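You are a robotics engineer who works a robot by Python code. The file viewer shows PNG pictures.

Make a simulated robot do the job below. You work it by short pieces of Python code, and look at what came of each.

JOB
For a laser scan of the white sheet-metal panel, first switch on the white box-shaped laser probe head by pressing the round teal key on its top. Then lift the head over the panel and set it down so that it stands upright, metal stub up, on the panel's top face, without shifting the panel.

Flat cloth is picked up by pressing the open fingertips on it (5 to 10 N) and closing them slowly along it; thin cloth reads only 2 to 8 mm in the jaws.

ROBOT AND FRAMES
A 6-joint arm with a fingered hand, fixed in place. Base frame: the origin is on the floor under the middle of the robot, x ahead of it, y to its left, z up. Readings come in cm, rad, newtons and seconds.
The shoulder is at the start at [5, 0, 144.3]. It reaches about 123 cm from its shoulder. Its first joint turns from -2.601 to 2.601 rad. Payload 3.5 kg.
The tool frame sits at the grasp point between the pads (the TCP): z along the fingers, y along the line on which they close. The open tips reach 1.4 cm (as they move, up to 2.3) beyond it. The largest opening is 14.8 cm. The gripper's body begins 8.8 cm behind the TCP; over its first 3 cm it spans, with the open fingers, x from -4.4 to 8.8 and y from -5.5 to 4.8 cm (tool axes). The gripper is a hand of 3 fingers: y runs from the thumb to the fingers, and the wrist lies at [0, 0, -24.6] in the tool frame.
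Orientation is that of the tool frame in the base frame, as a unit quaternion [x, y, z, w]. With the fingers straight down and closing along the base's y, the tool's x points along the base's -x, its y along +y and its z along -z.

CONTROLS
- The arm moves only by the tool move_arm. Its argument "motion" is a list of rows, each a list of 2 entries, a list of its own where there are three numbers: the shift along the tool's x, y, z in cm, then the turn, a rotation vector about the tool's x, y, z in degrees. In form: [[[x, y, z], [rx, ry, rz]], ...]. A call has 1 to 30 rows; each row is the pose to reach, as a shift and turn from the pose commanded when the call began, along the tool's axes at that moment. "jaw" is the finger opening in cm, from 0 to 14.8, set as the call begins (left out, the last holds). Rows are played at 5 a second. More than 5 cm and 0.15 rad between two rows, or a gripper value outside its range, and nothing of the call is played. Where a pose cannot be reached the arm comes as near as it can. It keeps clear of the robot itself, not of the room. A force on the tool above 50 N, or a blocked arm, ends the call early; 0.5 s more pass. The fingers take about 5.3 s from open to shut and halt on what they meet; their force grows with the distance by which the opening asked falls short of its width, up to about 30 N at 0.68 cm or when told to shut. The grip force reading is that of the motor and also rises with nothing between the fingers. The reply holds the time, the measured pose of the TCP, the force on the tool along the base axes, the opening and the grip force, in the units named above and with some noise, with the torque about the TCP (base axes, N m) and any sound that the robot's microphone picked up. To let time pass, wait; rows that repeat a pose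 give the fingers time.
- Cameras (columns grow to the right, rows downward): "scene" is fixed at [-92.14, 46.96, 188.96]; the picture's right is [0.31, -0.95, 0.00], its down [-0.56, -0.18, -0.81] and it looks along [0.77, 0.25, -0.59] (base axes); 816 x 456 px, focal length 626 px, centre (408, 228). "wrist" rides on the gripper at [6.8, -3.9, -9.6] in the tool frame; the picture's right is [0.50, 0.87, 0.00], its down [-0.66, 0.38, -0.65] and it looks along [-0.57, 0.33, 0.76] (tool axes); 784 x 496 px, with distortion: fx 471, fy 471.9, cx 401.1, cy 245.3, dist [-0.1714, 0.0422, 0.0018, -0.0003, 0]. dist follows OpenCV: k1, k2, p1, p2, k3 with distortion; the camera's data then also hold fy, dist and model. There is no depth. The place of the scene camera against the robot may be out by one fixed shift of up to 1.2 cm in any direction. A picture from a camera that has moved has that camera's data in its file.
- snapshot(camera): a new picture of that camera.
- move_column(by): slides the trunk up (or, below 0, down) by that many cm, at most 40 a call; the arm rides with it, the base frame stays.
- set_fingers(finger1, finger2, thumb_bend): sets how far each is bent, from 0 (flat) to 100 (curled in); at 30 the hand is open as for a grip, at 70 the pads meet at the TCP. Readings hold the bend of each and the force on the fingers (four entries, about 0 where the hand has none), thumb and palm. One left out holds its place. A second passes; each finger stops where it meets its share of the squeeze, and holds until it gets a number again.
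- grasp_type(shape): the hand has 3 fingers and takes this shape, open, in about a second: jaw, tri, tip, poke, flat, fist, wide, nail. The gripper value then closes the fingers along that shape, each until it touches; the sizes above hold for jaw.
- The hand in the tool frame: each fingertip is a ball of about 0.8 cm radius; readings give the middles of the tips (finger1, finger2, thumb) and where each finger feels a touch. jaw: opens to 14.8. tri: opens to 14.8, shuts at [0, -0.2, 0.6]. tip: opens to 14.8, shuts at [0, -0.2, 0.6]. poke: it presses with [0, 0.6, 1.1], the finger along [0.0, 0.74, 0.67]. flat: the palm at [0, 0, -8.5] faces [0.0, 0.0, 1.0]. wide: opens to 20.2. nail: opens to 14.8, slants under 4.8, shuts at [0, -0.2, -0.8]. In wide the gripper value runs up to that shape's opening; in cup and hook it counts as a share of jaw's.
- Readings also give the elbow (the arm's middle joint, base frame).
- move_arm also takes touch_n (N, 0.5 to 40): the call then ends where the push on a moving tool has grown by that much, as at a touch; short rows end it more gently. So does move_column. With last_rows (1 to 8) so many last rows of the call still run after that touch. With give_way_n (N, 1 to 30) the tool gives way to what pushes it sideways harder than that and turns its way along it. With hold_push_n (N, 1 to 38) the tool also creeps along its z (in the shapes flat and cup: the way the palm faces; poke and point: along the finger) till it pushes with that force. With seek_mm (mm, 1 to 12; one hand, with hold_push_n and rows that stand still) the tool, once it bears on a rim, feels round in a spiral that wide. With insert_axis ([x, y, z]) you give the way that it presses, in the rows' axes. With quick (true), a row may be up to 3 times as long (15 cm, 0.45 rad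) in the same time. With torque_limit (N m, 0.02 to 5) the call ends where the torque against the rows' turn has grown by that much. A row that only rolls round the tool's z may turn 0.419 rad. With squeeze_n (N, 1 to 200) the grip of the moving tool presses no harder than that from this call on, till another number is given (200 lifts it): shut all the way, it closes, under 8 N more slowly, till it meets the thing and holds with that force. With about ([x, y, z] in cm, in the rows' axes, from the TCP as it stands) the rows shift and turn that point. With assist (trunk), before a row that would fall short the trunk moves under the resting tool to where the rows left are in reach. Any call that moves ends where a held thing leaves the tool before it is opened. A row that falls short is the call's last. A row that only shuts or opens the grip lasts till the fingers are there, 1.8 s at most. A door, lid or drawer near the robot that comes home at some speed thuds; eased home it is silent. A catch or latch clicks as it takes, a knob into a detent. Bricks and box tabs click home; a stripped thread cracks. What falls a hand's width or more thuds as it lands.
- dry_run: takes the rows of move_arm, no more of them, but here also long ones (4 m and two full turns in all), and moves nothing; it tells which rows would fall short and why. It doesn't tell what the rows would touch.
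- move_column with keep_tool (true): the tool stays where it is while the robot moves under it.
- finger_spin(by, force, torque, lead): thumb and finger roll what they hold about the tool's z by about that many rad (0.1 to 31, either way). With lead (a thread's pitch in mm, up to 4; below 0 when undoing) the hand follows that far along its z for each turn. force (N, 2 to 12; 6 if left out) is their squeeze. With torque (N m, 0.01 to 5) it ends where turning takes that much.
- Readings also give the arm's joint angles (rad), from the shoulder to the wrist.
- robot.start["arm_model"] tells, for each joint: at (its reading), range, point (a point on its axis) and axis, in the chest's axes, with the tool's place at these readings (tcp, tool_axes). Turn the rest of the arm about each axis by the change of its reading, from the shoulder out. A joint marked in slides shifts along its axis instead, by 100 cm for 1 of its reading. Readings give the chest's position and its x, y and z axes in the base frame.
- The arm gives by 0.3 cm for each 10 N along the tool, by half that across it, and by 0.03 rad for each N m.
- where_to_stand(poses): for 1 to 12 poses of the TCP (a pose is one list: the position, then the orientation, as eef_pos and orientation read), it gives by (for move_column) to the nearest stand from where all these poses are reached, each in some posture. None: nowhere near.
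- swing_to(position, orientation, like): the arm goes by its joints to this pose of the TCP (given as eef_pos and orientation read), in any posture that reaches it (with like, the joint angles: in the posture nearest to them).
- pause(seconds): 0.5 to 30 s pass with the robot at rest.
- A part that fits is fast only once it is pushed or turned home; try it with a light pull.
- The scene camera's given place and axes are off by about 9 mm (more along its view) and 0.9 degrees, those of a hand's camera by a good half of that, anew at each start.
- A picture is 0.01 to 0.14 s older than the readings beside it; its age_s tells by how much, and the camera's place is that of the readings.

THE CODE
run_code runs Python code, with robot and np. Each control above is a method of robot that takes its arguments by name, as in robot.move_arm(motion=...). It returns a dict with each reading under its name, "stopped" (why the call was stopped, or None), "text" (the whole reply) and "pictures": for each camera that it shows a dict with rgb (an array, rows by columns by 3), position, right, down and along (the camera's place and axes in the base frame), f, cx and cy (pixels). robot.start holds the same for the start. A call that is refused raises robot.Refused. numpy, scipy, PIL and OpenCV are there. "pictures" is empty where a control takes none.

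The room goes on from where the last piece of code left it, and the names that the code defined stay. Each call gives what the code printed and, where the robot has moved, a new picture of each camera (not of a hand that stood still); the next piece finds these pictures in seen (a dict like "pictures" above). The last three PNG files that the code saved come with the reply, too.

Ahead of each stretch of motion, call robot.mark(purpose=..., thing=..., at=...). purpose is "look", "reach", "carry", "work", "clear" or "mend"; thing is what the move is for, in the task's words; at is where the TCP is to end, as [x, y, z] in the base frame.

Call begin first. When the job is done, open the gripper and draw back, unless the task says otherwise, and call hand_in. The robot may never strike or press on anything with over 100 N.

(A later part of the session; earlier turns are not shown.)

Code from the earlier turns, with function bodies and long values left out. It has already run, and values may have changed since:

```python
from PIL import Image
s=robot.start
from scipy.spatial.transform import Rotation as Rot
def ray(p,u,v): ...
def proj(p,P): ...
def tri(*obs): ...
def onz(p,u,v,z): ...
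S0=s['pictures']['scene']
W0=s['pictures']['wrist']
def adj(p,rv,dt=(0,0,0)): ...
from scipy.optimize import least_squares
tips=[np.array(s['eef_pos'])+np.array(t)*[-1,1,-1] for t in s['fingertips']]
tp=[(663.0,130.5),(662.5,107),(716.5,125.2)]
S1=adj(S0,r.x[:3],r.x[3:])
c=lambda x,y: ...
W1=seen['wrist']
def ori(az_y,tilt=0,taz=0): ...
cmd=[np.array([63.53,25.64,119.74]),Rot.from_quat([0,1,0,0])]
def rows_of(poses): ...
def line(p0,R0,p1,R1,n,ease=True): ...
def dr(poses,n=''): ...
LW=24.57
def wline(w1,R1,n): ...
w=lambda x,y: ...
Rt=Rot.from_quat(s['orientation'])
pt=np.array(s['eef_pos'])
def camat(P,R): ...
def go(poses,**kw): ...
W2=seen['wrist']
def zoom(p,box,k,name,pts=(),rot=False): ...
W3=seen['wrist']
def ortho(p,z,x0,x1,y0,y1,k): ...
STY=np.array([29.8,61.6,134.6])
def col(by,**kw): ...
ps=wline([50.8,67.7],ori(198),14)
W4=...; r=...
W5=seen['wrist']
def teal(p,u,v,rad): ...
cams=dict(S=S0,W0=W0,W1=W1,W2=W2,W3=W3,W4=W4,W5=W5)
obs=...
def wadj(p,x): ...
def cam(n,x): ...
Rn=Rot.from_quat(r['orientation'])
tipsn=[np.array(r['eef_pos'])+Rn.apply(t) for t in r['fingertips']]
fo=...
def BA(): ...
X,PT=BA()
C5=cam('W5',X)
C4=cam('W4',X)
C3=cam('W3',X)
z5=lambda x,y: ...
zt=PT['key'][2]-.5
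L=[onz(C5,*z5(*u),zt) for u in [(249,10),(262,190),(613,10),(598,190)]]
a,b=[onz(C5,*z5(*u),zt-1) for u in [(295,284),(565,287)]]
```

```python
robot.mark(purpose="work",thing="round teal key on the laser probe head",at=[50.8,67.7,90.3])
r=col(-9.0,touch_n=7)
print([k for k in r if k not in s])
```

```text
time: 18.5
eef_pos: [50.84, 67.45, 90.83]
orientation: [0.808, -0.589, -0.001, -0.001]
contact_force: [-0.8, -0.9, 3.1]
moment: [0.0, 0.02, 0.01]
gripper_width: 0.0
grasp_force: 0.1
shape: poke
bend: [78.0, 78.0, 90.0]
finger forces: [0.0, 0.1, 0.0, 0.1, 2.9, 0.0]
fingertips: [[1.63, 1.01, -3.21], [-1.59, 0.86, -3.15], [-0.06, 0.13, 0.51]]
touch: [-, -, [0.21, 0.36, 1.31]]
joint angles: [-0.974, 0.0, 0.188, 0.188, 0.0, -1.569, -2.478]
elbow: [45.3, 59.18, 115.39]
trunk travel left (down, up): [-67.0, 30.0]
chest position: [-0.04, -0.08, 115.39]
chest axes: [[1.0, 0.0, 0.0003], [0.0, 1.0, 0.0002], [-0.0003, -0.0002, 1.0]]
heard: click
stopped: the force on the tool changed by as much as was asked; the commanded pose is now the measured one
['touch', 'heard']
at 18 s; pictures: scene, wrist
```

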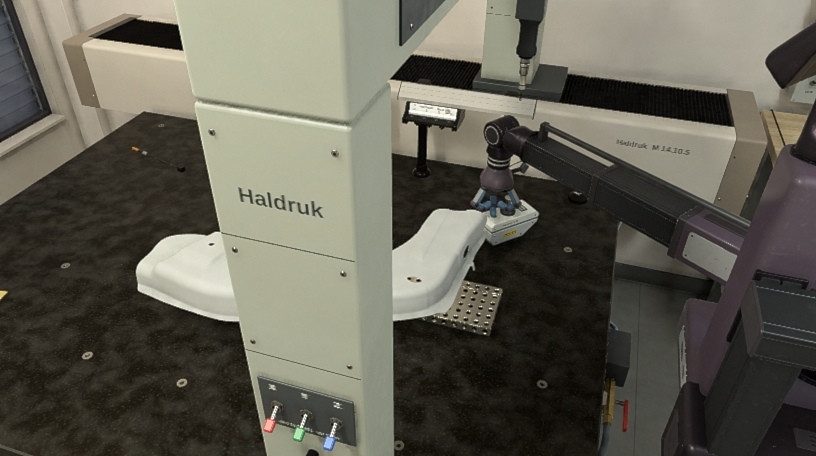

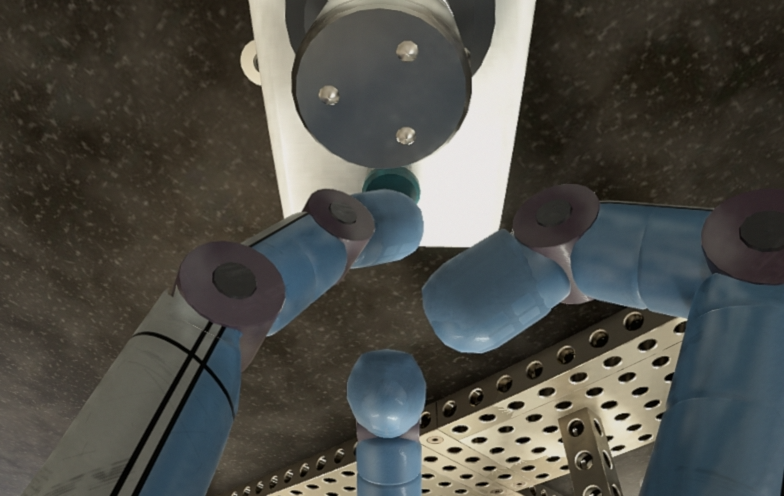

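```python
W6=seen['wrist'];cmd[:]=[np.array(r['eef_pos']),Rot.from_quat(r['orientation'])]
robot.mark(purpose="clear",thing="round teal key on the laser probe head",at=[50.8,67.5,97.3])
r=col(6.5)
robot.mark(purpose="reach",thing="laser probe head",at=[53.05,63.7,87.0])
r=robot.grasp_type(shape='jaw')
ps=wline([53.05,63.7],ori(224),5);dr(ps)
r=go(ps,jaw=14.8)
Sn=robot.snapshot(camera='scene')['pictures']['scene']
zoom(Sn,(460,150,560,260),10,'a.png')
```

```text
time: 19.9
eef_pos: [50.92, 67.52, 97.37]
orientation: [0.808, -0.589, -0.001, -0.001]
contact_force: [0.0, 0.5, -0.4]
moment: [0.01, 0.0, -0.02]
gripper_width: 0.0
grasp_force: 0.1
shape: poke
bend: [78.0, 78.0, 89.0]
finger forces: [0.1, 0.1, 0.1, 0.1, 0.1, 0.1]
fingertips: [[1.63, 1.01, -3.21], [-1.59, 0.86, -3.15], [0.04, -0.02, 0.54]]
joint angles: [-0.974, 0.0, 0.188, 0.188, 0.0, -1.567, -2.478]
elbow: [45.02, 59.41, 122.0]
trunk travel left (down, up): [-73.5, 23.5]
chest position: [-0.04, 0.03, 122.01]
chest axes: [[1.0, 0.0, 0.0], [0.0, 1.0, -0.0003], [0.0, 0.0003, 1.0]]
 : every row is in reach
time: 22.3
eef_pos: [53.09, 63.68, 97.45]
orientation: [0.921, -0.39, 0.002, 0.0]
contact_force: [-0.3, 0.0, 0.7]
moment: [0.0, 0.0, -0.01]
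gripper_width: 14.73
grasp_force: 0.0
shape: jaw
bend: [30.0, 30.0, 31.0]
finger forces: [0.0, 0.0, 0.1, 0.1, 0.0, 0.0]
fingertips: [[7.12, 4.16, 0.55], [-7.06, 4.12, 0.7], [-0.03, -8.27, 0.57]]
joint angles: [-0.925, 0.0, 0.18, 0.18, -0.003, -1.573, -2.988]
elbow: [47.26, 55.95, 121.95]
joints allow a turn about the tool's z of: [5.934, 0.0]
trunk travel left (down, up): [-73.5, 23.5]
chest position: [-0.04, 0.02, 122.01]
chest axes: [[1.0, 0.0, 0.0], [0.0, 1.0, -0.0002], [0.0, 0.0002, 1.0]]
at 22 s; pictures: scene, wrist, a.png
```

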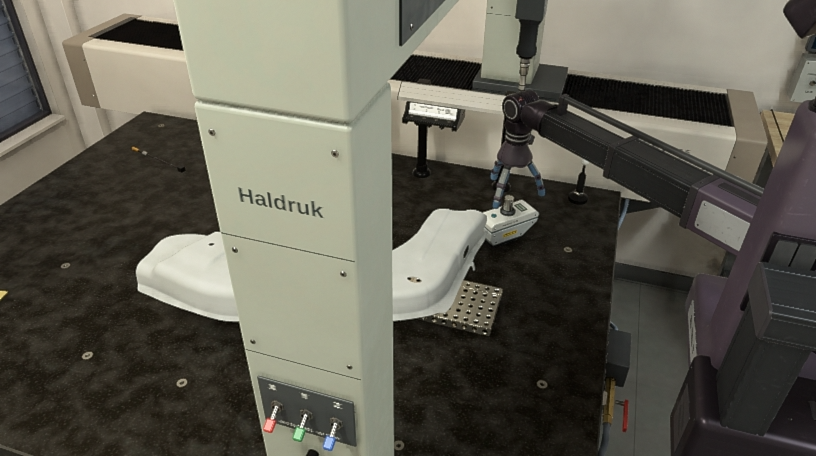

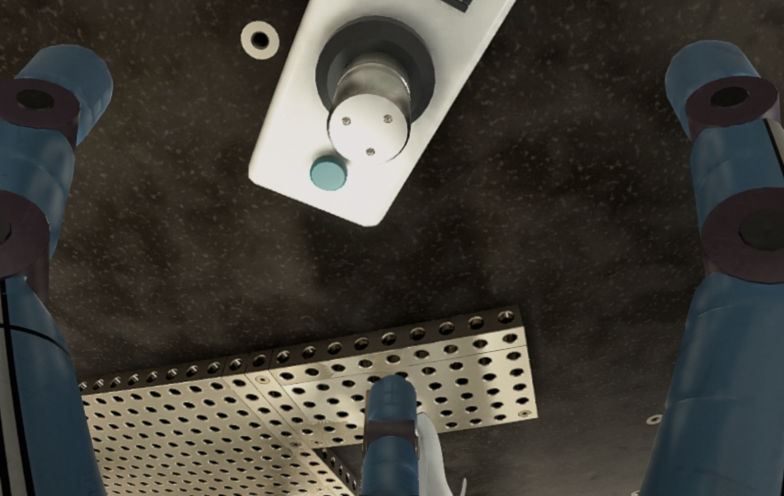

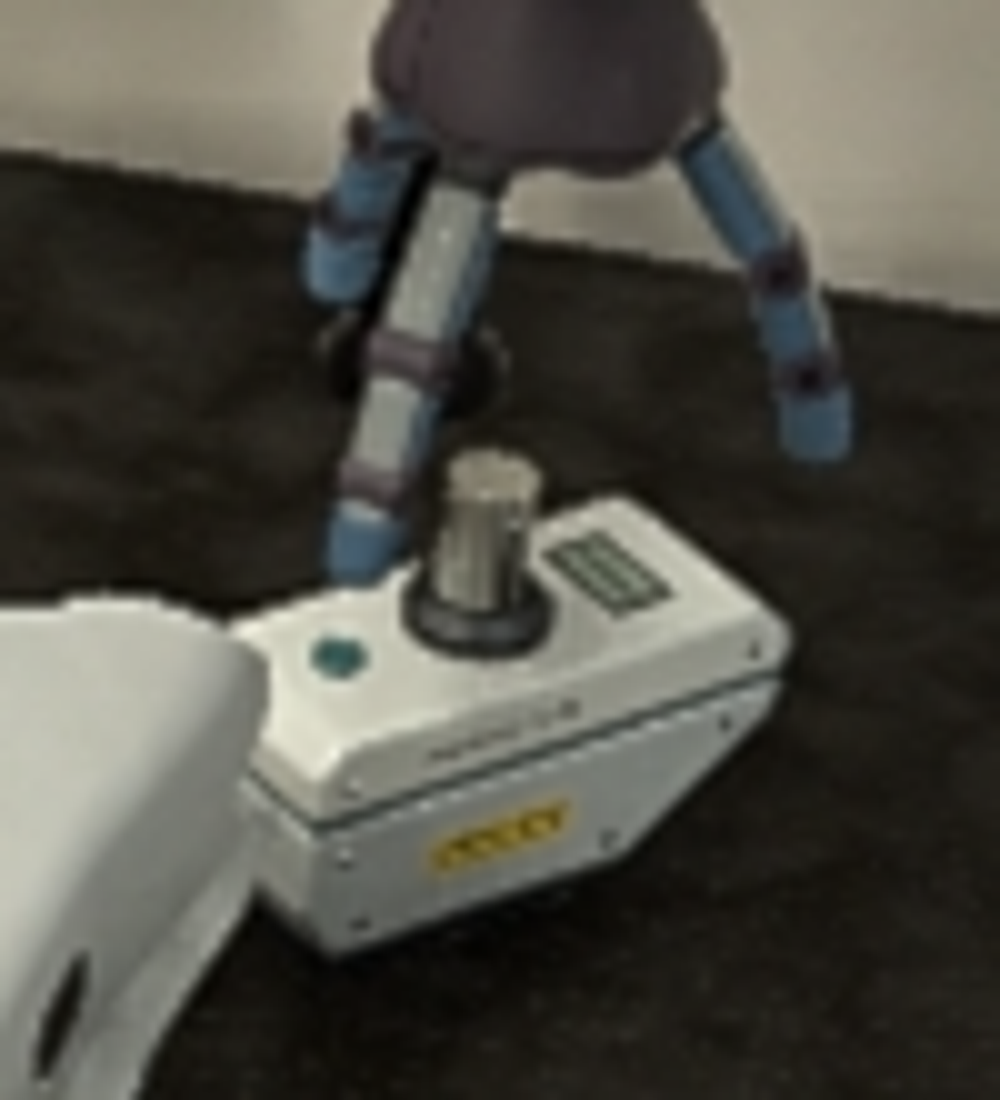

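```python
W7=seen['wrist'];cams['W7']=W7;cams['W6']=W6
print(teal(W7,328,174,25))
obs['key']['W7']=(328,174.5)
obs['b1']=dict(W6=(406,50),W7=(388,118));obs['b2']=dict(W6=(329,95),W7=(346,120.5));obs['b3']=dict(W6=(406,135),W7=(370,151.5),W5=(405,2))
obs['ins2']=dict(W5=(298,15),W7=(260,40))
obs['pl1']['W7']=(523,326);obs['pl2']['W7']=(538,417)
X,PT=BA();C7=cam('W7',X);CS=cam('S',X)
Rn=Rot.from_quat(r['orientation']);Pn=np.array(r['eef_pos'])
for u in [(309,2),(256,147),(513,2),(400,195)]:print(Rn.inv().apply(onz(C7,*u,88.9)-Pn))
for k in('key','stub'):print(k,Rn.inv().apply(PT[k]-Pn))
for u in [(325,920),(735,785)]:print('bottom',Rn.inv().apply(onz(CS,*c(*u),79.8)-Pn))
```

```text
(np.float64(327.33213429256597), np.float64(174.47721822541968), np.int64(310), np.int64(345), np.int64(160), np.int64(189))
23.438729326246545 [-0.49 -0.22 -0.08  0.25 -0.41 -0.28  0.69 -0.25 -0.19  0.3   0.08  0.5 ]
key [50.93 67.37 89.49] [0.07 0.07 0.15]
stub [54.48 64.27 93.79] [0.1  0.17 0.15]
hole [ 7.56 76.81 98.92] [0.21 0.19 0.19]
slot [24.83 69.27 95.65] [0.15 0.16 0.16]
sty [ 29.79  61.48 134.13] [0.22 0.19 0.13]
ball [81.87 46.07 93.91] [0.3  0.19 0.3 ]
ins [54.89 46.12 79.93] [0.17 0.15 0.25]
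disp [57.71 61.07 89.23] [0.18 0.19 0.22]
label [51.36 62.48 84.11] [0.18 0.19 0.22]
pl1 [29.78 59.88 82.38] [0.14 0.12 0.15]
pl2 [14.99 59.79 82.49] [0.17 0.14 0.16]
pl3 [ 29.04 136.56  81.73] [0.58 1.93 0.75]
b1 [54.74 63.34 94.46] [0.17 0.1  0.48]
b2 [54.94 64.52 94.31] [0.12 0.12 0.36]
b3 [53.84 64.2  94.34] [0.1  0.08 0.25]
ins2 [55.35 70.97 80.58] [0.12 0.26 0.76]
[ 1.73 -4.52  8.56]
[-4.86 -4.11  8.54]
[5.45 1.84 8.57]
[-3.94  2.54  8.53]
key [-4.18 -1.    7.95]
stub [ 0.53 -1.4   3.66]
bottom [-4.3   0.31 17.63]
bottom [ 5.87  0.05 17.67]
at 22 s; pictures: none, as the robot has not moved
```

```python
r=col(-10.3,touch_n=8)
```

```text
time: 29.4
eef_pos: [53.06, 63.78, 87.16]
orientation: [0.921, -0.39, 0.002, 0.001]
contact_force: [0.0, 0.1, -0.1]
moment: [0.0, 0.0, 0.01]
gripper_width: 14.73
grasp_force: 0.0
shape: jaw
bend: [30.0, 30.0, 31.0]
finger forces: [0.1, 0.0, 0.0, 0.0, 0.1, 0.0]
fingertips: [[7.12, 4.16, 0.55], [-7.06, 4.12, 0.7], [-0.03, -8.27, 0.57]]
joint angles: [-0.925, 0.0, 0.18, 0.18, -0.005, -1.573, -2.985]
elbow: [46.79, 55.73, 111.68]
trunk travel left (down, up): [-63.2, 33.8]
chest position: [0.03, 0.06, 111.57]
chest axes: [[1.0, 0.0, 0.0], [0.0, 1.0, -0.0001], [0.0, 0.0001, 1.0]]
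at 29 s; pictures: scene, wrist
```

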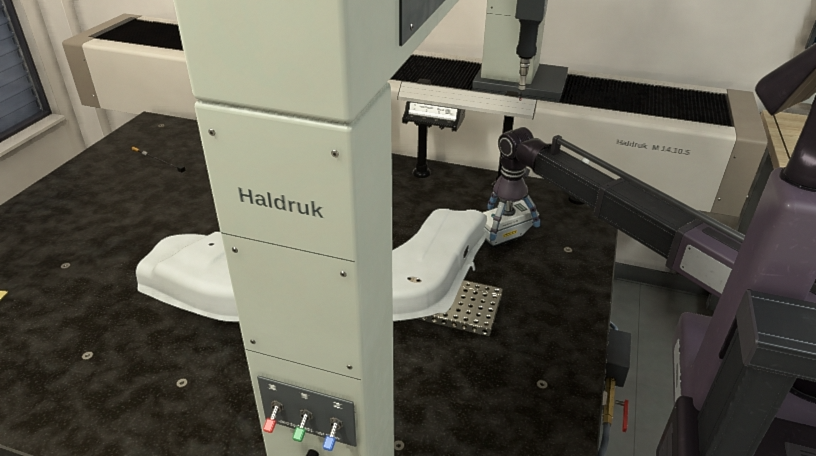

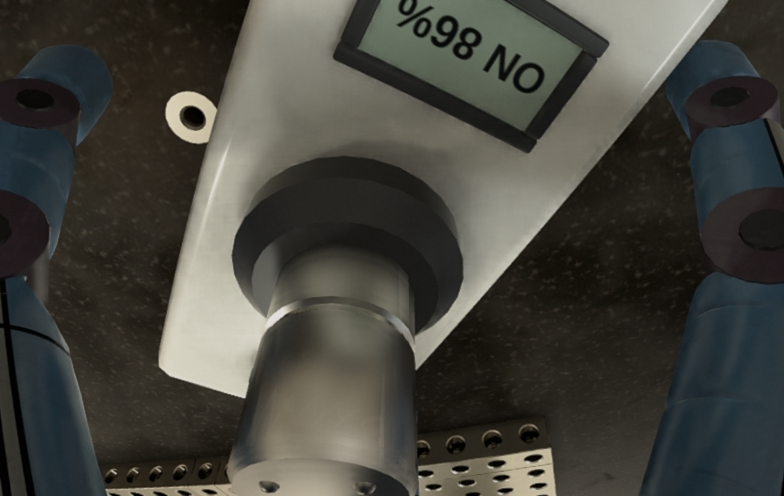

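```python
W8=seen['wrist']
P=cmd[0]+cmd[1].apply([0,.3,0])
r=go([(P,cmd[1])]*2,jaw=0)
```

```text
time: 30.4
eef_pos: [52.98, 63.64, 87.25]
orientation: [0.921, -0.39, 0.002, 0.001]
contact_force: [0.2, -0.8, 0.4]
moment: [-0.02, -0.01, -0.03]
gripper_width: 12.96
grasp_force: 0.1
shape: jaw
bend: [36.0, 36.0, 34.0]
finger forces: [0.0, 0.0, 0.1, 0.1, 0.1, 0.0]
fingertips: [[6.19, 3.54, 0.59], [-6.05, 3.65, 0.58], [0.0, -7.26, 0.53]]
joint angles: [-0.925, 0.0, 0.178, 0.178, -0.005, -1.573, -2.985]
elbow: [46.68, 55.72, 111.75]
joints allow a turn about the tool's z of: [5.934, 0.0]
trunk travel left (down, up): [-63.2, 33.8]
chest position: [0.03, 0.06, 111.57]
chest axes: [[1.0, 0.0, 0.0], [0.0, 1.0, -0.0002], [0.0, 0.0002, 1.0]]
at 30 s; pictures: scene, wrist
```

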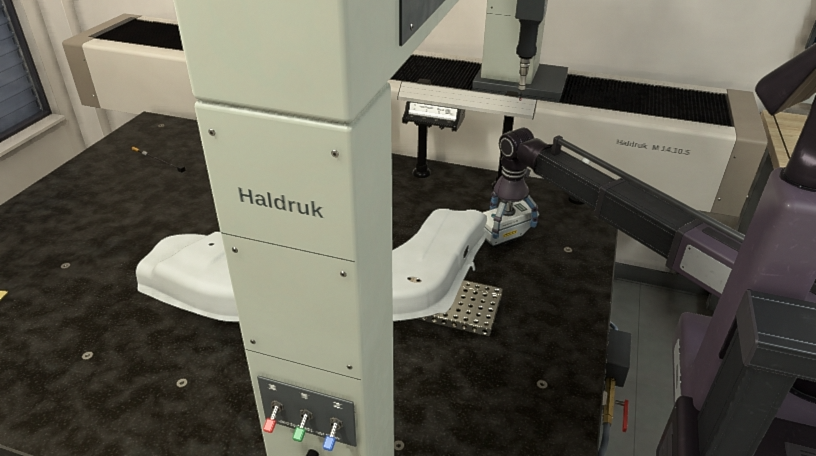

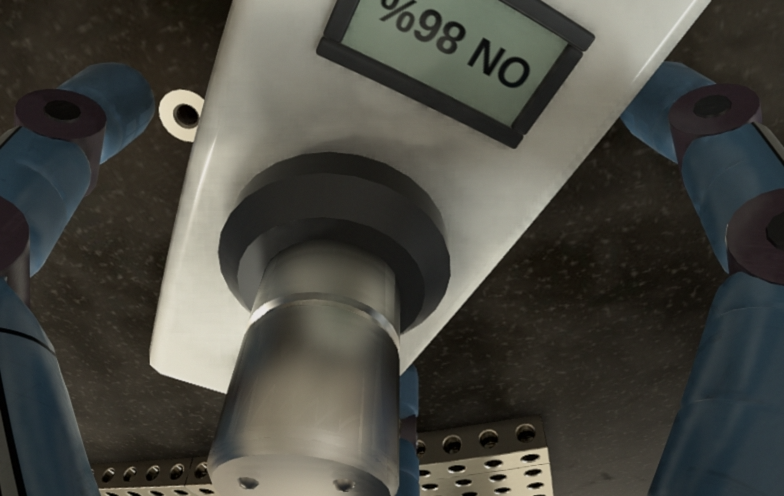

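```python
r=go([(cmd[0],cmd[1])]*6,jaw=0)
```

```text
time: 33.6
eef_pos: [52.96, 63.64, 87.25]
orientation: [0.921, -0.39, 0.002, 0.001]
contact_force: [-0.6, -1.5, -0.4]
mean force: [-1.04, -0.44, 0.01]
moment: [-0.05, -0.03, -0.02]
gripper_width: 8.27
grasp_force: 16.1
shape: jaw
bend: [49.0, 53.0, 44.0]
finger forces: [0.1, 1.9, 0.0, 0.1, 1.2, 0.1]
fingertips: [[4.01, 2.28, 0.63], [-3.51, 2.09, 0.62], [0.0, -5.78, 0.64]]
touch: [-, [-3.44, 1.52, 0.64], [-0.01, -5.09, 0.56]]
joint angles: [-0.925, 0.0, 0.178, 0.178, -0.005, -1.573, -2.986]
elbow: [46.86, 55.56, 111.83]
joints allow a turn about the tool's z of: [5.934, 0.0]
trunk travel left (down, up): [-63.2, 33.8]
chest position: [0.02, 0.06, 111.57]
chest axes: [[1.0, 0.0, 0.0001], [0.0, 1.0, -0.0002], [-0.0001, 0.0002, 1.0]]
at 34 s; pictures: scene, wrist
```

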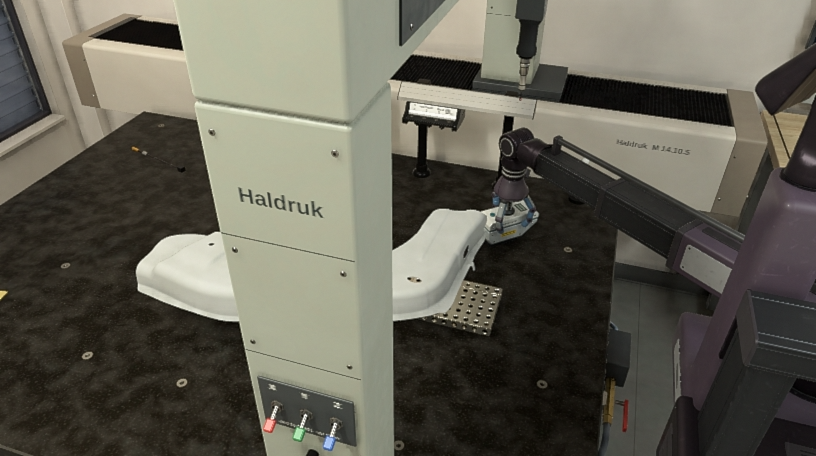

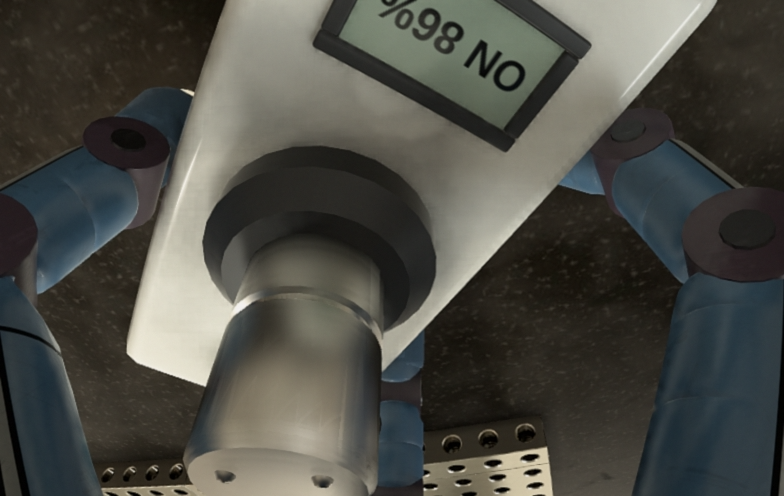

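```python
r=robot.pause(seconds=1.0);print(r['text'])
```

```text
time: 34.6
eef_pos: [52.97, 63.63, 87.24]
orientation: [0.921, -0.39, 0.002, 0.002]
contact_force: [-1.3, -0.3, -0.4]
mean force: [-0.47, -0.25, -0.03]
moment: [-0.02, 0.04, 0.05]
gripper_width: 6.78
grasp_force: 29.9
shape: jaw
bend: [63.0, 64.0, 45.0]
finger forces: [17.5, 22.3, 0.1, 0.0, 39.7, 0.0]
fingertips: [[1.6, 1.7, 0.3], [-1.27, 1.87, 0.15], [0.05, -5.59, 0.63]]
touch: [[1.57, 1.4, 0.18], [-1.31, 1.47, 0.24], [0.01, -5.25, 0.64]]
joint angles: [-0.927, 0.0, 0.178, 0.178, -0.005, -1.574, -2.985]
elbow: [46.78, 55.83, 111.66]
trunk travel left (down, up): [-63.2, 33.8]
chest position: [0.03, 0.07, 111.57]
chest axes: [[1.0, 0.0, 0.0], [0.0, 1.0, -0.0002], [0.0, 0.0002, 1.0]]
at 35 s; pictures: scene, wrist
```

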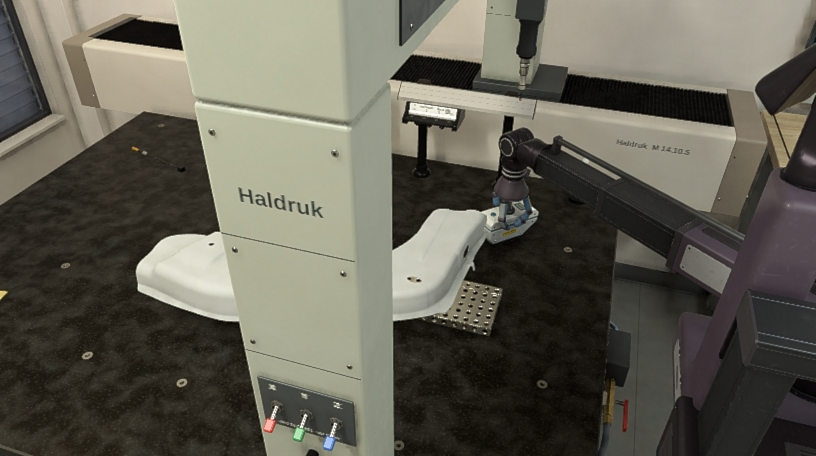

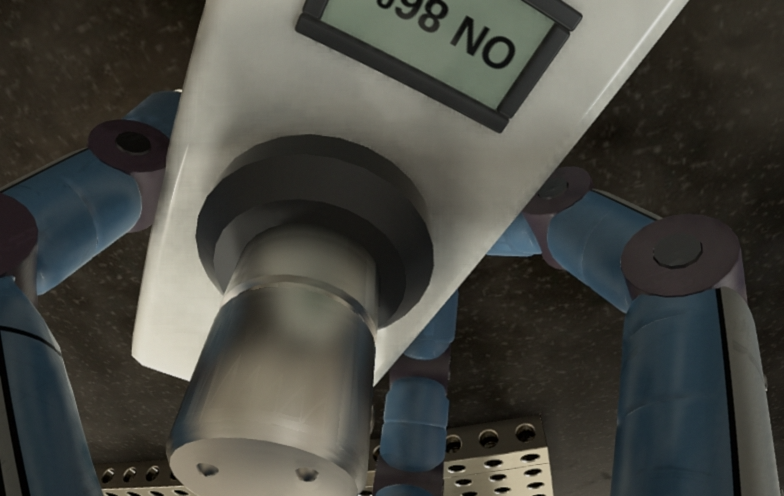

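```python
W9=seen['wrist'];r9=r
robot.mark(purpose="carry",thing="laser probe head",at=[20.0,74.0,106.6])
r=col(22.5)
Sn=robot.snapshot(camera='scene')['pictures']['scene']
zoom(Sn,(470,90,580,200),10,'a.png')
```

```text
time: 37.7
eef_pos: [52.91, 63.51, 109.76]
orientation: [0.921, -0.39, 0.0, -0.003]
contact_force: [0.1, 0.4, -3.8]
moment: [-0.06, 0.08, 0.03]
gripper_width: 6.78
grasp_force: 29.7
shape: jaw
bend: [63.0, 65.0, 45.0]
finger forces: [19.5, 21.7, 0.0, 0.0, 41.6, 0.0]
fingertips: [[1.8, 1.55, 0.09], [-1.18, 1.72, 0.18], [0.01, -5.85, 0.47]]
touch: [[1.79, 1.02, 0.38], [-1.3, 1.21, 0.26], [-0.02, -5.55, 0.54]]
joint angles: [-0.925, 0.0, 0.176, 0.176, 0.0, -1.567, -2.986]
elbow: [46.67, 55.34, 134.41]
trunk travel left (down, up): [-85.7, 11.3]
chest position: [0.01, 0.04, 134.41]
chest axes: [[1.0, 0.0, -0.0002], [0.0, 1.0, -0.0005], [0.0002, 0.0005, 1.0]]
at 38 s; pictures: scene, wrist, a.png
```

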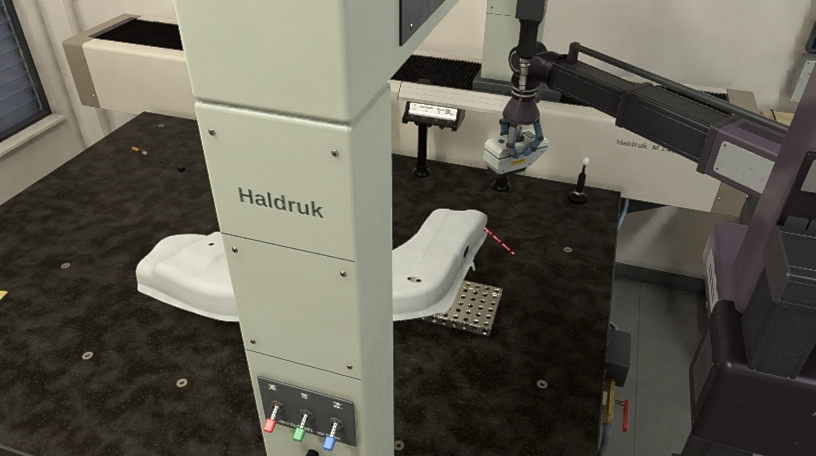

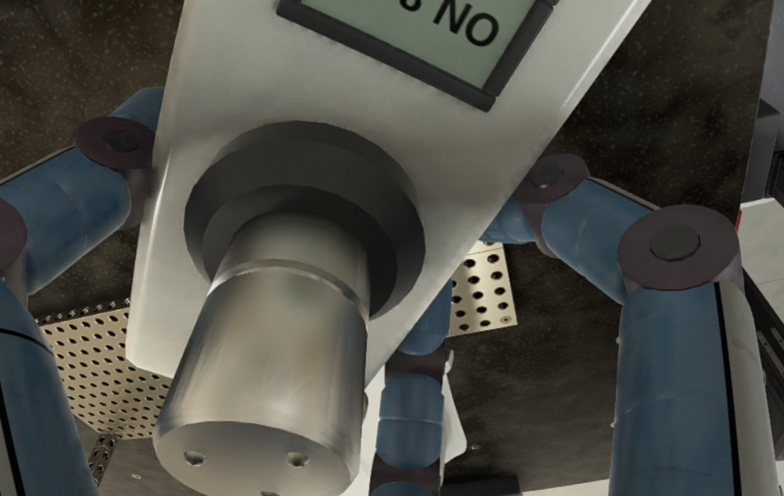

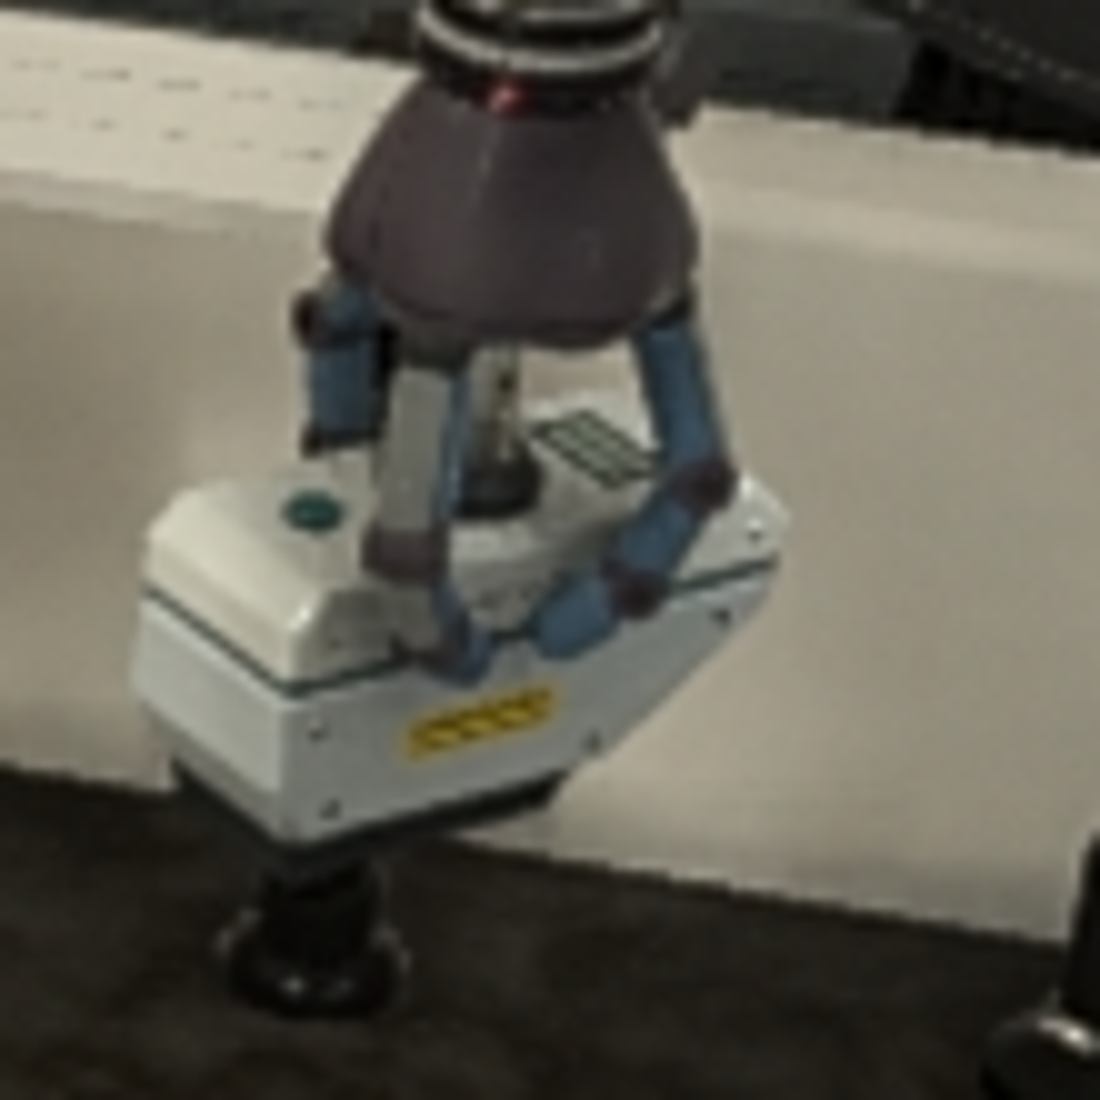

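```python
W10=seen['wrist'];C8=wadj(W8,X[6:12]);C10=wadj(W10,X[6:12])
f8=[((333,57),89.2),((531,152),89.2),((609,45),89.2),((268,487),94.0),((365,488),94.0),((160,368),88.0),((527,78),89.2)]
f10=[(277,14),(490,110),(557,1),(195,458),(297,459),(127,362),(482,30)]
P8=np.array([onz(C8,*u,z) for u,z in f8]);print(P8)
Rn=Rot.from_quat(r['orientation']);Pn=np.array(r['eef_pos'])
c0=np.array([54.48,64.3,86.8])
zs=lambda x,y:(470+x/10-.5,90+y/10-.5)
def T(x,P):return Rot.from_rotvec(x[:3]).apply(P-c0)+c0+x[3:]
def f(x):return np.r_[(proj(C10,T(x,P8))-f10).ravel()/2,(proj(CS,T(x,PT['key']))-zs(313,510))/.5,(proj(CS,T(x,PT['label']))-zs(481,722))/.5]
q=least_squares(f,[0,0,0,0,0,22.5]);print(np.degrees(q.x[:3]),q.x[3:],q.fun)
zb=80+q.x[5]
F=[onz(CS,*zs(*u),zb) for u in [(170,778),(290,880),(545,805)]]
print(F,[Rn.inv().apply(p-Pn) for p in F])
print('stub',Rn.inv().apply(T(q.x,c0)-Pn),Rn.inv().apply(T(q.x,c0-[0,0,6.8])-Pn))
C2=cam('W2',X);C3=cam('W3',X)
for z,n in((99.0,'a.png'),(99.5,'b.png')):Image.fromarray(np.hstack([np.clip((ortho(p,z,0,40,65,90,14).astype(float)-120)*2.4,0,255).astype('uint8') for p in (CS,C2,C3)])).save(n)
```

```text
[[58.22 63.08 89.2 ]
 [55.72 60.34 89.2 ]
 [57.32 58.88 89.2 ]
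 [54.64 64.83 94.  ]
 [54.36 63.56 94.  ]
 [50.51 72.28 88.  ]
 [57.08 60.23 89.2 ]]
[1.66 1.55 0.01] [ 0.47  0.36 22.6 ] [ 0.15  0.18 -0.98  1.77  2.6  -2.53 -0.1  -0.38  0.33 -0.29 -0.18  0.18
 -1.82  1.32  0.35  0.29 -1.02  0.4 ]
[array([ 53.46,  71.04, 102.6 ]), array([ 49.34,  66.93, 102.6 ]), array([ 55.35,  61.22, 102.6 ])] [array([-5.01, -5.59,  7.2 ]), array([-4.92,  0.22,  7.17]), array([ 3.36, -0.12,  7.15])]
stub [ 0.59 -2.26  0.37] [ 0.34 -2.23  7.17]
at 38 s; pictures: a.png, b.png
```

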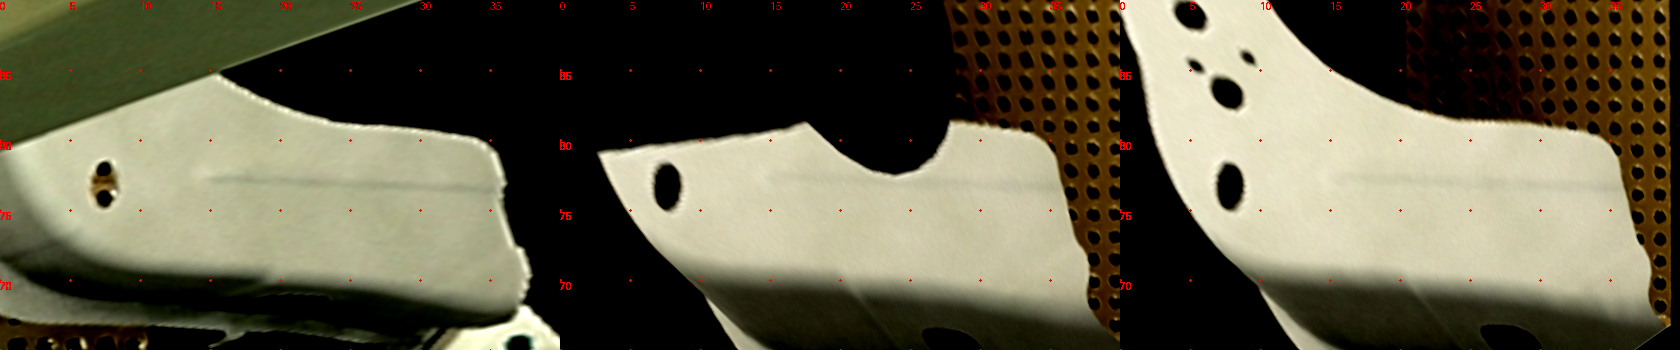

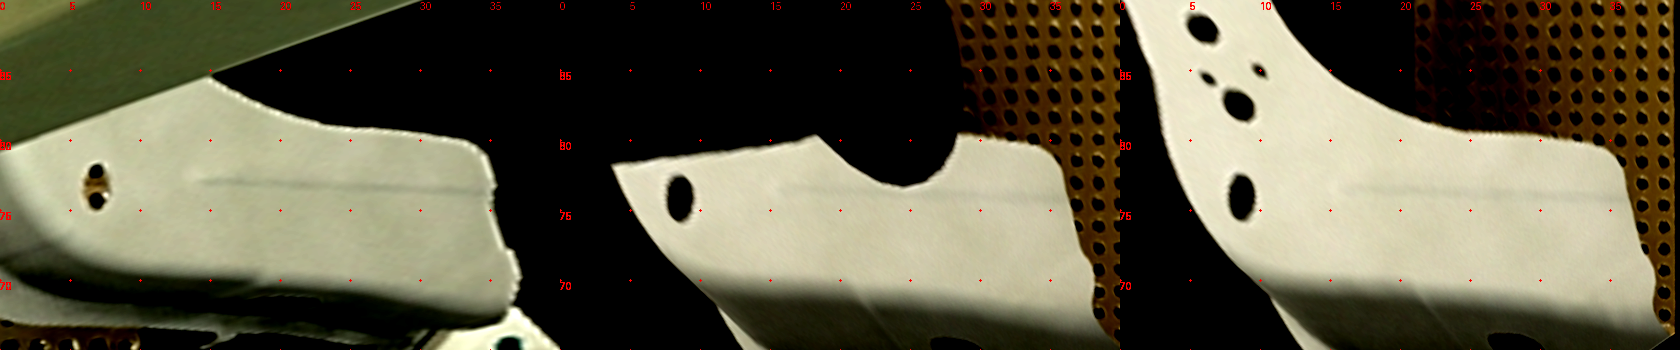

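```python
from scipy.interpolate import CubicSpline
w0=cmd[0]-cmd[1].apply([0,0,LW])
pol=lambda r_,a:np.array([5+r_*np.cos(np.radians(a)),r_*np.sin(np.radians(a))])
Rf=ori(251)*Rot.from_rotvec([0,np.radians(1.8),0])
wf=np.array([17,76.3])-Rf.apply([-0.8,-2.3,LW+7.2])[:2]
K=np.array([w0[:2]]+[pol(*a) for a in [(70,53.5),(61,56.5),(55,63),(53.5,68),(55,73.5),(61,79),(68,81)]]+[wf])
t=np.r_[0,np.cumsum(np.linalg.norm(np.diff(K,axis=0),axis=1))];sp=CubicSpline(t/t[-1],K)
ps=[];N=26
for i in range(1,N+1):
    u=i/N;u=.35*u+.65*(3*u*u-2*u**3);wxy=sp(u);az=np.degrees(np.arctan2(wxy[1],wxy[0]-5))
    azf=np.degrees(np.arctan2(wf[1],wf[0]-5))
    R=ori(az+171+(251-azf-171)*min(1,3*u))*Rot.from_rotvec([0,np.radians(1.8*u),0])
    ps.append((np.r_[wxy,w0[2]]+R.apply([0,0,LW]),R))
    e=(wxy-[5,0])/np.linalg.norm(wxy-[5,0]);dd=STY[:2]-wxy;al=dd@e;la=abs(dd[0]*e[1]-dd[1]*e[0])
    print(ps[-1][0].round(1),round(az,1),'clear',round(np.hypot(max(al-4,0),max(la-4.2,0)),1),end=' | ')
t=robot.dry_run(motion=rows_of(ps))['text'];print(t)
if 'every row' in t:
    robot.mark(purpose="carry",thing="laser probe head",at=[float(ps[-1][0][0]),float(ps[-1][0][1]),106.3])
    r=go(ps)
    Sn=robot.snapshot(camera='scene')['pictures']['scene']
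    zoom(Sn,(385,170,515,330),7,'a.png')
```

```text
[ 52.3  62.7 109.5] 53.0 clear 13.1 | [ 51.5  61.7 109.5] 53.0 clear 13.1 | [ 50.5  60.4 109.5] 53.0 clear 13.0 | [ 49.3  58.9 109.5] 53.1 clear 12.9 | [ 47.8  57.3 109.5] 53.3 clear 12.7 | [ 46.2  55.6 109.5] 53.6 clear 12.4 | [ 44.2  54.  109.5] 54.1 clear 11.8 | [ 42.   52.4 109.5] 54.9 clear 10.9 | [ 39.6  51.  109.5] 56.1 clear 9.6 | [ 36.9  49.9 109.5] 57.7 clear 8.0 | [ 34.   49.2 109.5] 59.8 clear 7.0 | [ 30.9  48.8 109.5] 62.4 clear 7.2 | [ 27.8  48.8 109.5] 65.4 clear 8.4 | [ 24.9  49.6 109.5] 68.6 clear 8.9 | [ 22.3  51.3 109.5] 71.8 clear 8.1 | [ 20.2  53.5 109.5] 74.6 clear 7.1 | [ 18.6  56.  109.5] 76.8 clear 7.1 | [ 17.5  58.6 109.5] 78.5 clear 7.9 | [ 16.8  61.2 109.5] 79.6 clear 9.1 | [ 16.4  63.7 109.5] 80.4 clear 10.0 | [ 16.3  66.  109.5] 80.9 clear 10.5 | [ 16.3  68.2 109.5] 81.2 clear 10.8 | [ 16.4  70.1 109.5] 81.3 clear 11.0 | [ 16.5  71.7 109.5] 81.4 clear 11.1 | [ 16.7  73.  109.5] 81.5 clear 11.2 | [ 16.8  73.9 109.5] 81.5 clear 11.2 | every row is in reach
fingertips at the last pose, as now bent (base frame): [[18.1, 72.0, 109.4], [15.2, 72.7, 109.3], [18.8, 79.5, 109.0]]
time: 43.4
eef_pos: [16.68, 74.14, 109.67]
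orientation: [0.986, -0.168, 0.015, 0.0]
contact_force: [-0.8, 0.2, -4.4]
moment: [-0.06, 0.07, 0.01]
gripper_width: 6.71
grasp_force: 29.9
shape: jaw
bend: [63.0, 65.0, 45.0]
finger forces: [18.4, 21.8, 0.1, 0.1, 40.4, 0.0]
fingertips: [[1.91, 1.45, 0.26], [-1.18, 1.72, 0.18], [0.01, -5.85, 0.47]]
touch: [[1.81, 1.05, 0.39], [-1.32, 1.23, 0.17], [-0.07, -5.51, 0.48]]
joint angles: [-1.424, 0.0, 0.155, 0.155, -0.031, -1.571, -2.951]
elbow: [14.78, 64.41, 134.33]
joints allow a turn about the tool's z of: [0.0, 0.0]
trunk travel left (down, up): [-85.7, 11.3]
chest position: [-0.02, 0.05, 134.44]
chest axes: [[1.0, 0.0, 0.0], [0.0, 1.0, -0.0006], [0.0, 0.0006, 1.0]]
at 43 s; pictures: scene, wrist, a.png
```

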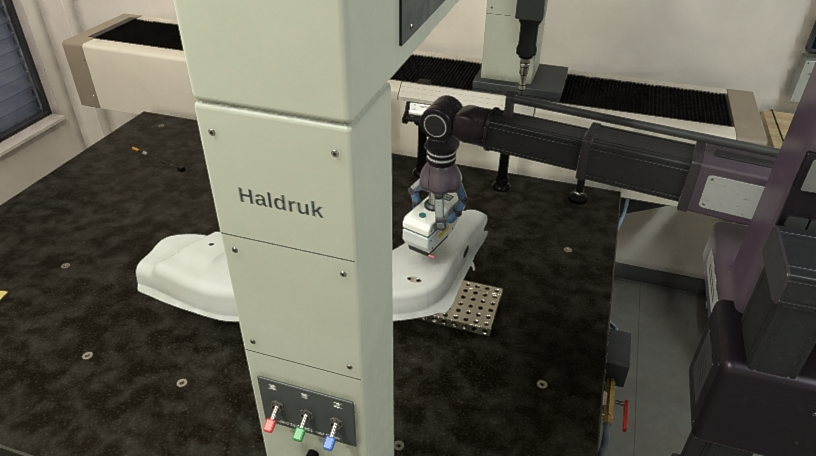

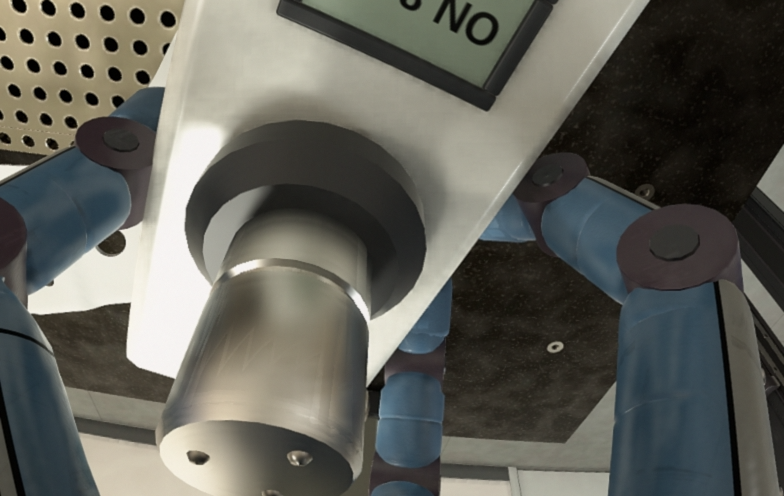

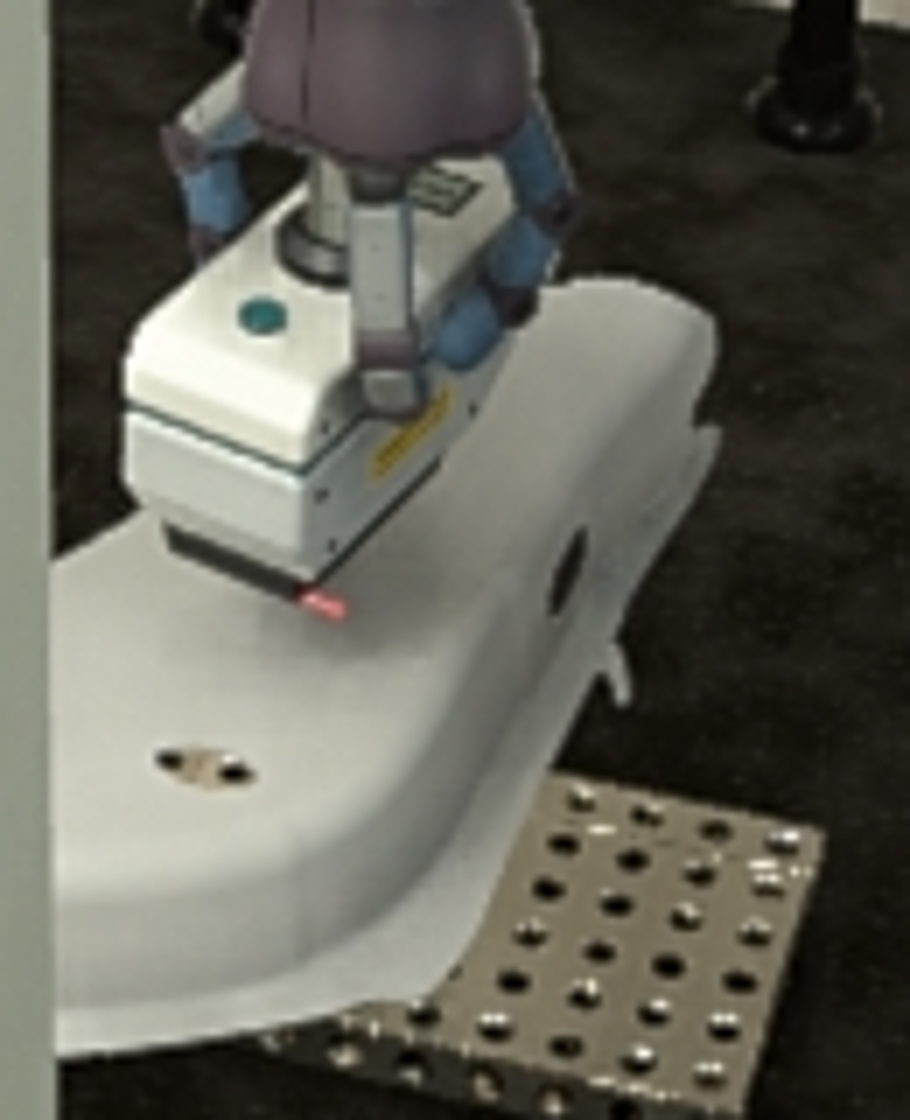

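```python
r=col(-3.9,touch_n=3.5)
Sn=robot.snapshot(camera='scene')['pictures']['scene']
zoom(Sn,(385,170,515,330),7,'a.png')
```

```text
time: 46.2
eef_pos: [16.79, 73.98, 106.45]
orientation: [0.986, -0.164, 0.017, 0.004]
contact_force: [0.5, 0.3, -4.0]
moment: [-0.11, 0.06, 0.01]
gripper_width: 6.7
grasp_force: 30.0
shape: jaw
bend: [63.0, 65.0, 45.0]
finger forces: [18.3, 22.0, 0.1, 0.0, 40.8, 0.0]
fingertips: [[1.91, 1.45, 0.26], [-1.18, 1.72, 0.18], [0.01, -5.85, 0.47]]
touch: [[1.88, 1.03, 0.29], [-1.25, 1.22, 0.2], [0.04, -5.44, 0.52]]
joint angles: [-1.424, 0.0, 0.155, 0.155, -0.033, -1.576, -2.96]
elbow: [14.33, 64.29, 131.12]
trunk travel left (down, up): [-82.4, 14.6]
chest position: [-0.01, 0.25, 131.04]
chest axes: [[1.0, 0.0, -0.0002], [0.0, 1.0, -0.0013], [0.0002, 0.0013, 1.0]]
stopped: the force on the tool changed by as much as was asked; the commanded pose is now the measured one
at 46 s; pictures: scene, wrist, a.png
```

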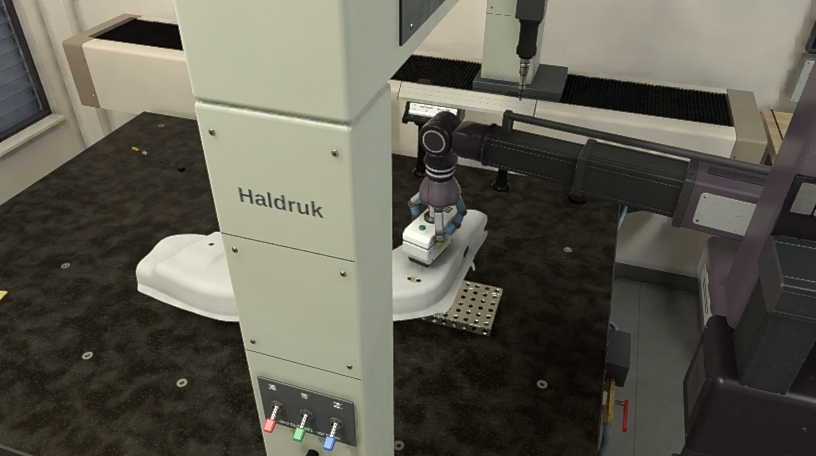

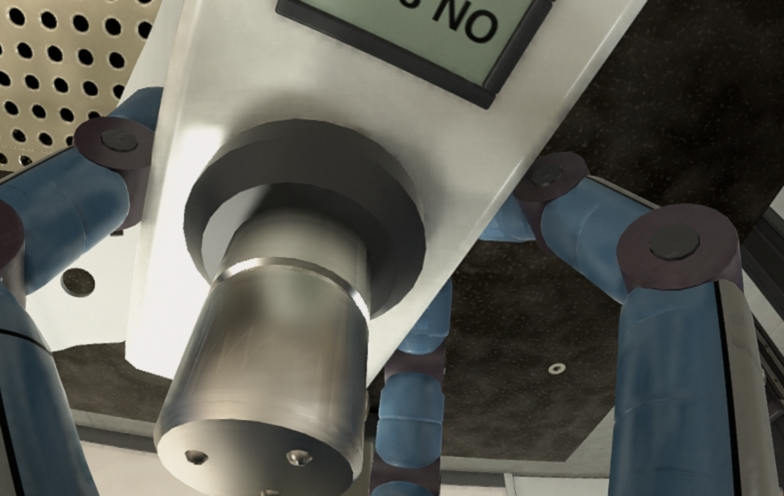

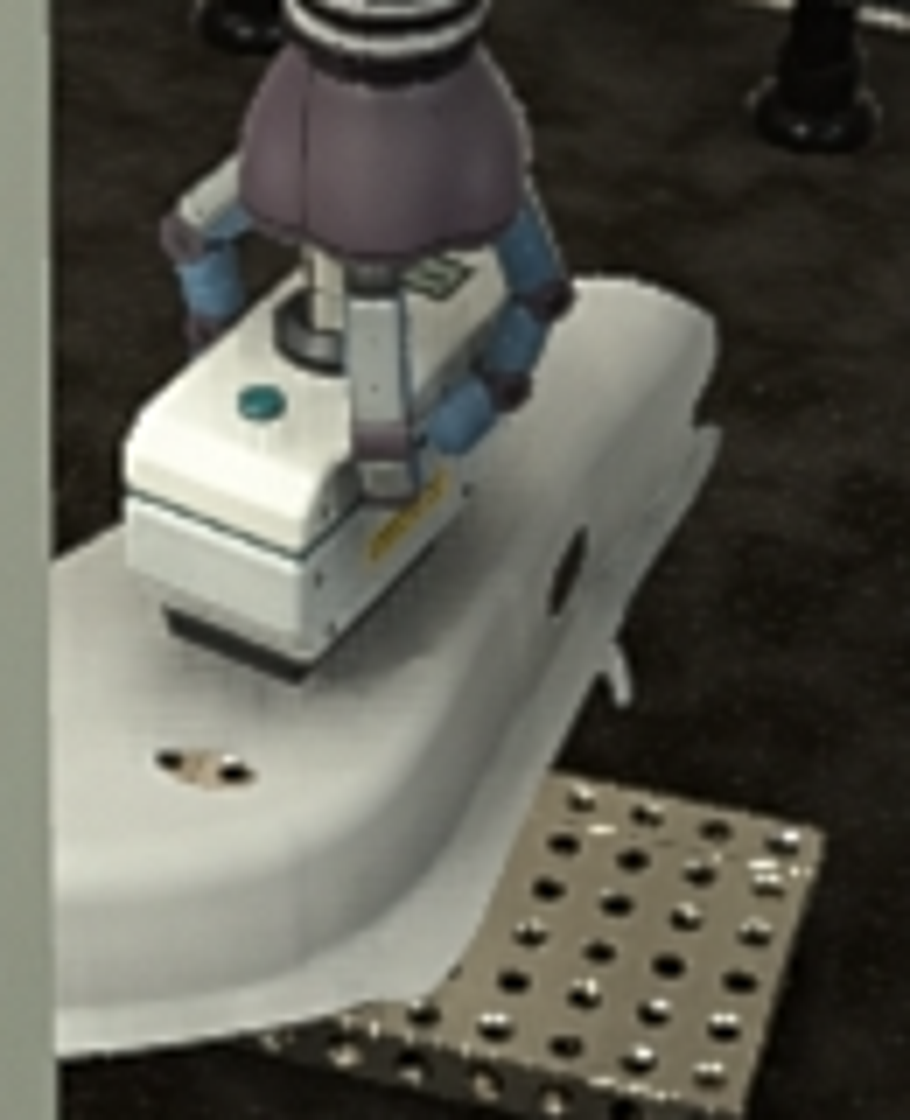

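```python
cmd[:]=[np.array(r['eef_pos']),Rot.from_quat(r['orientation'])]
r=col(-0.15)
```

```text
time: 46.8
eef_pos: [16.73, 73.85, 106.41]
orientation: [0.986, -0.164, 0.017, 0.005]
contact_force: [0.2, 0.0, -3.1]
moment: [-0.07, 0.07, -0.03]
gripper_width: 6.7
grasp_force: 29.9
shape: jaw
bend: [63.0, 65.0, 45.0]
finger forces: [18.5, 21.8, 0.1, 0.1, 40.6, 0.0]
fingertips: [[1.91, 1.45, 0.26], [-1.18, 1.72, 0.18], [0.01, -5.85, 0.47]]
touch: [[1.83, 1.08, 0.24], [-1.23, 1.22, 0.21], [-0.03, -5.53, 0.4]]
joint angles: [-1.422, 0.0, 0.155, 0.155, -0.033, -1.581, -2.962]
elbow: [14.63, 64.16, 130.91]
trunk travel left (down, up): [-82.3, 14.7]
chest position: [0.02, 0.09, 130.93]
chest axes: [[1.0, 0.0, 0.0], [0.0, 1.0, -0.0003], [0.0, 0.0003, 1.0]]
at 47 s; pictures: scene, wrist
```

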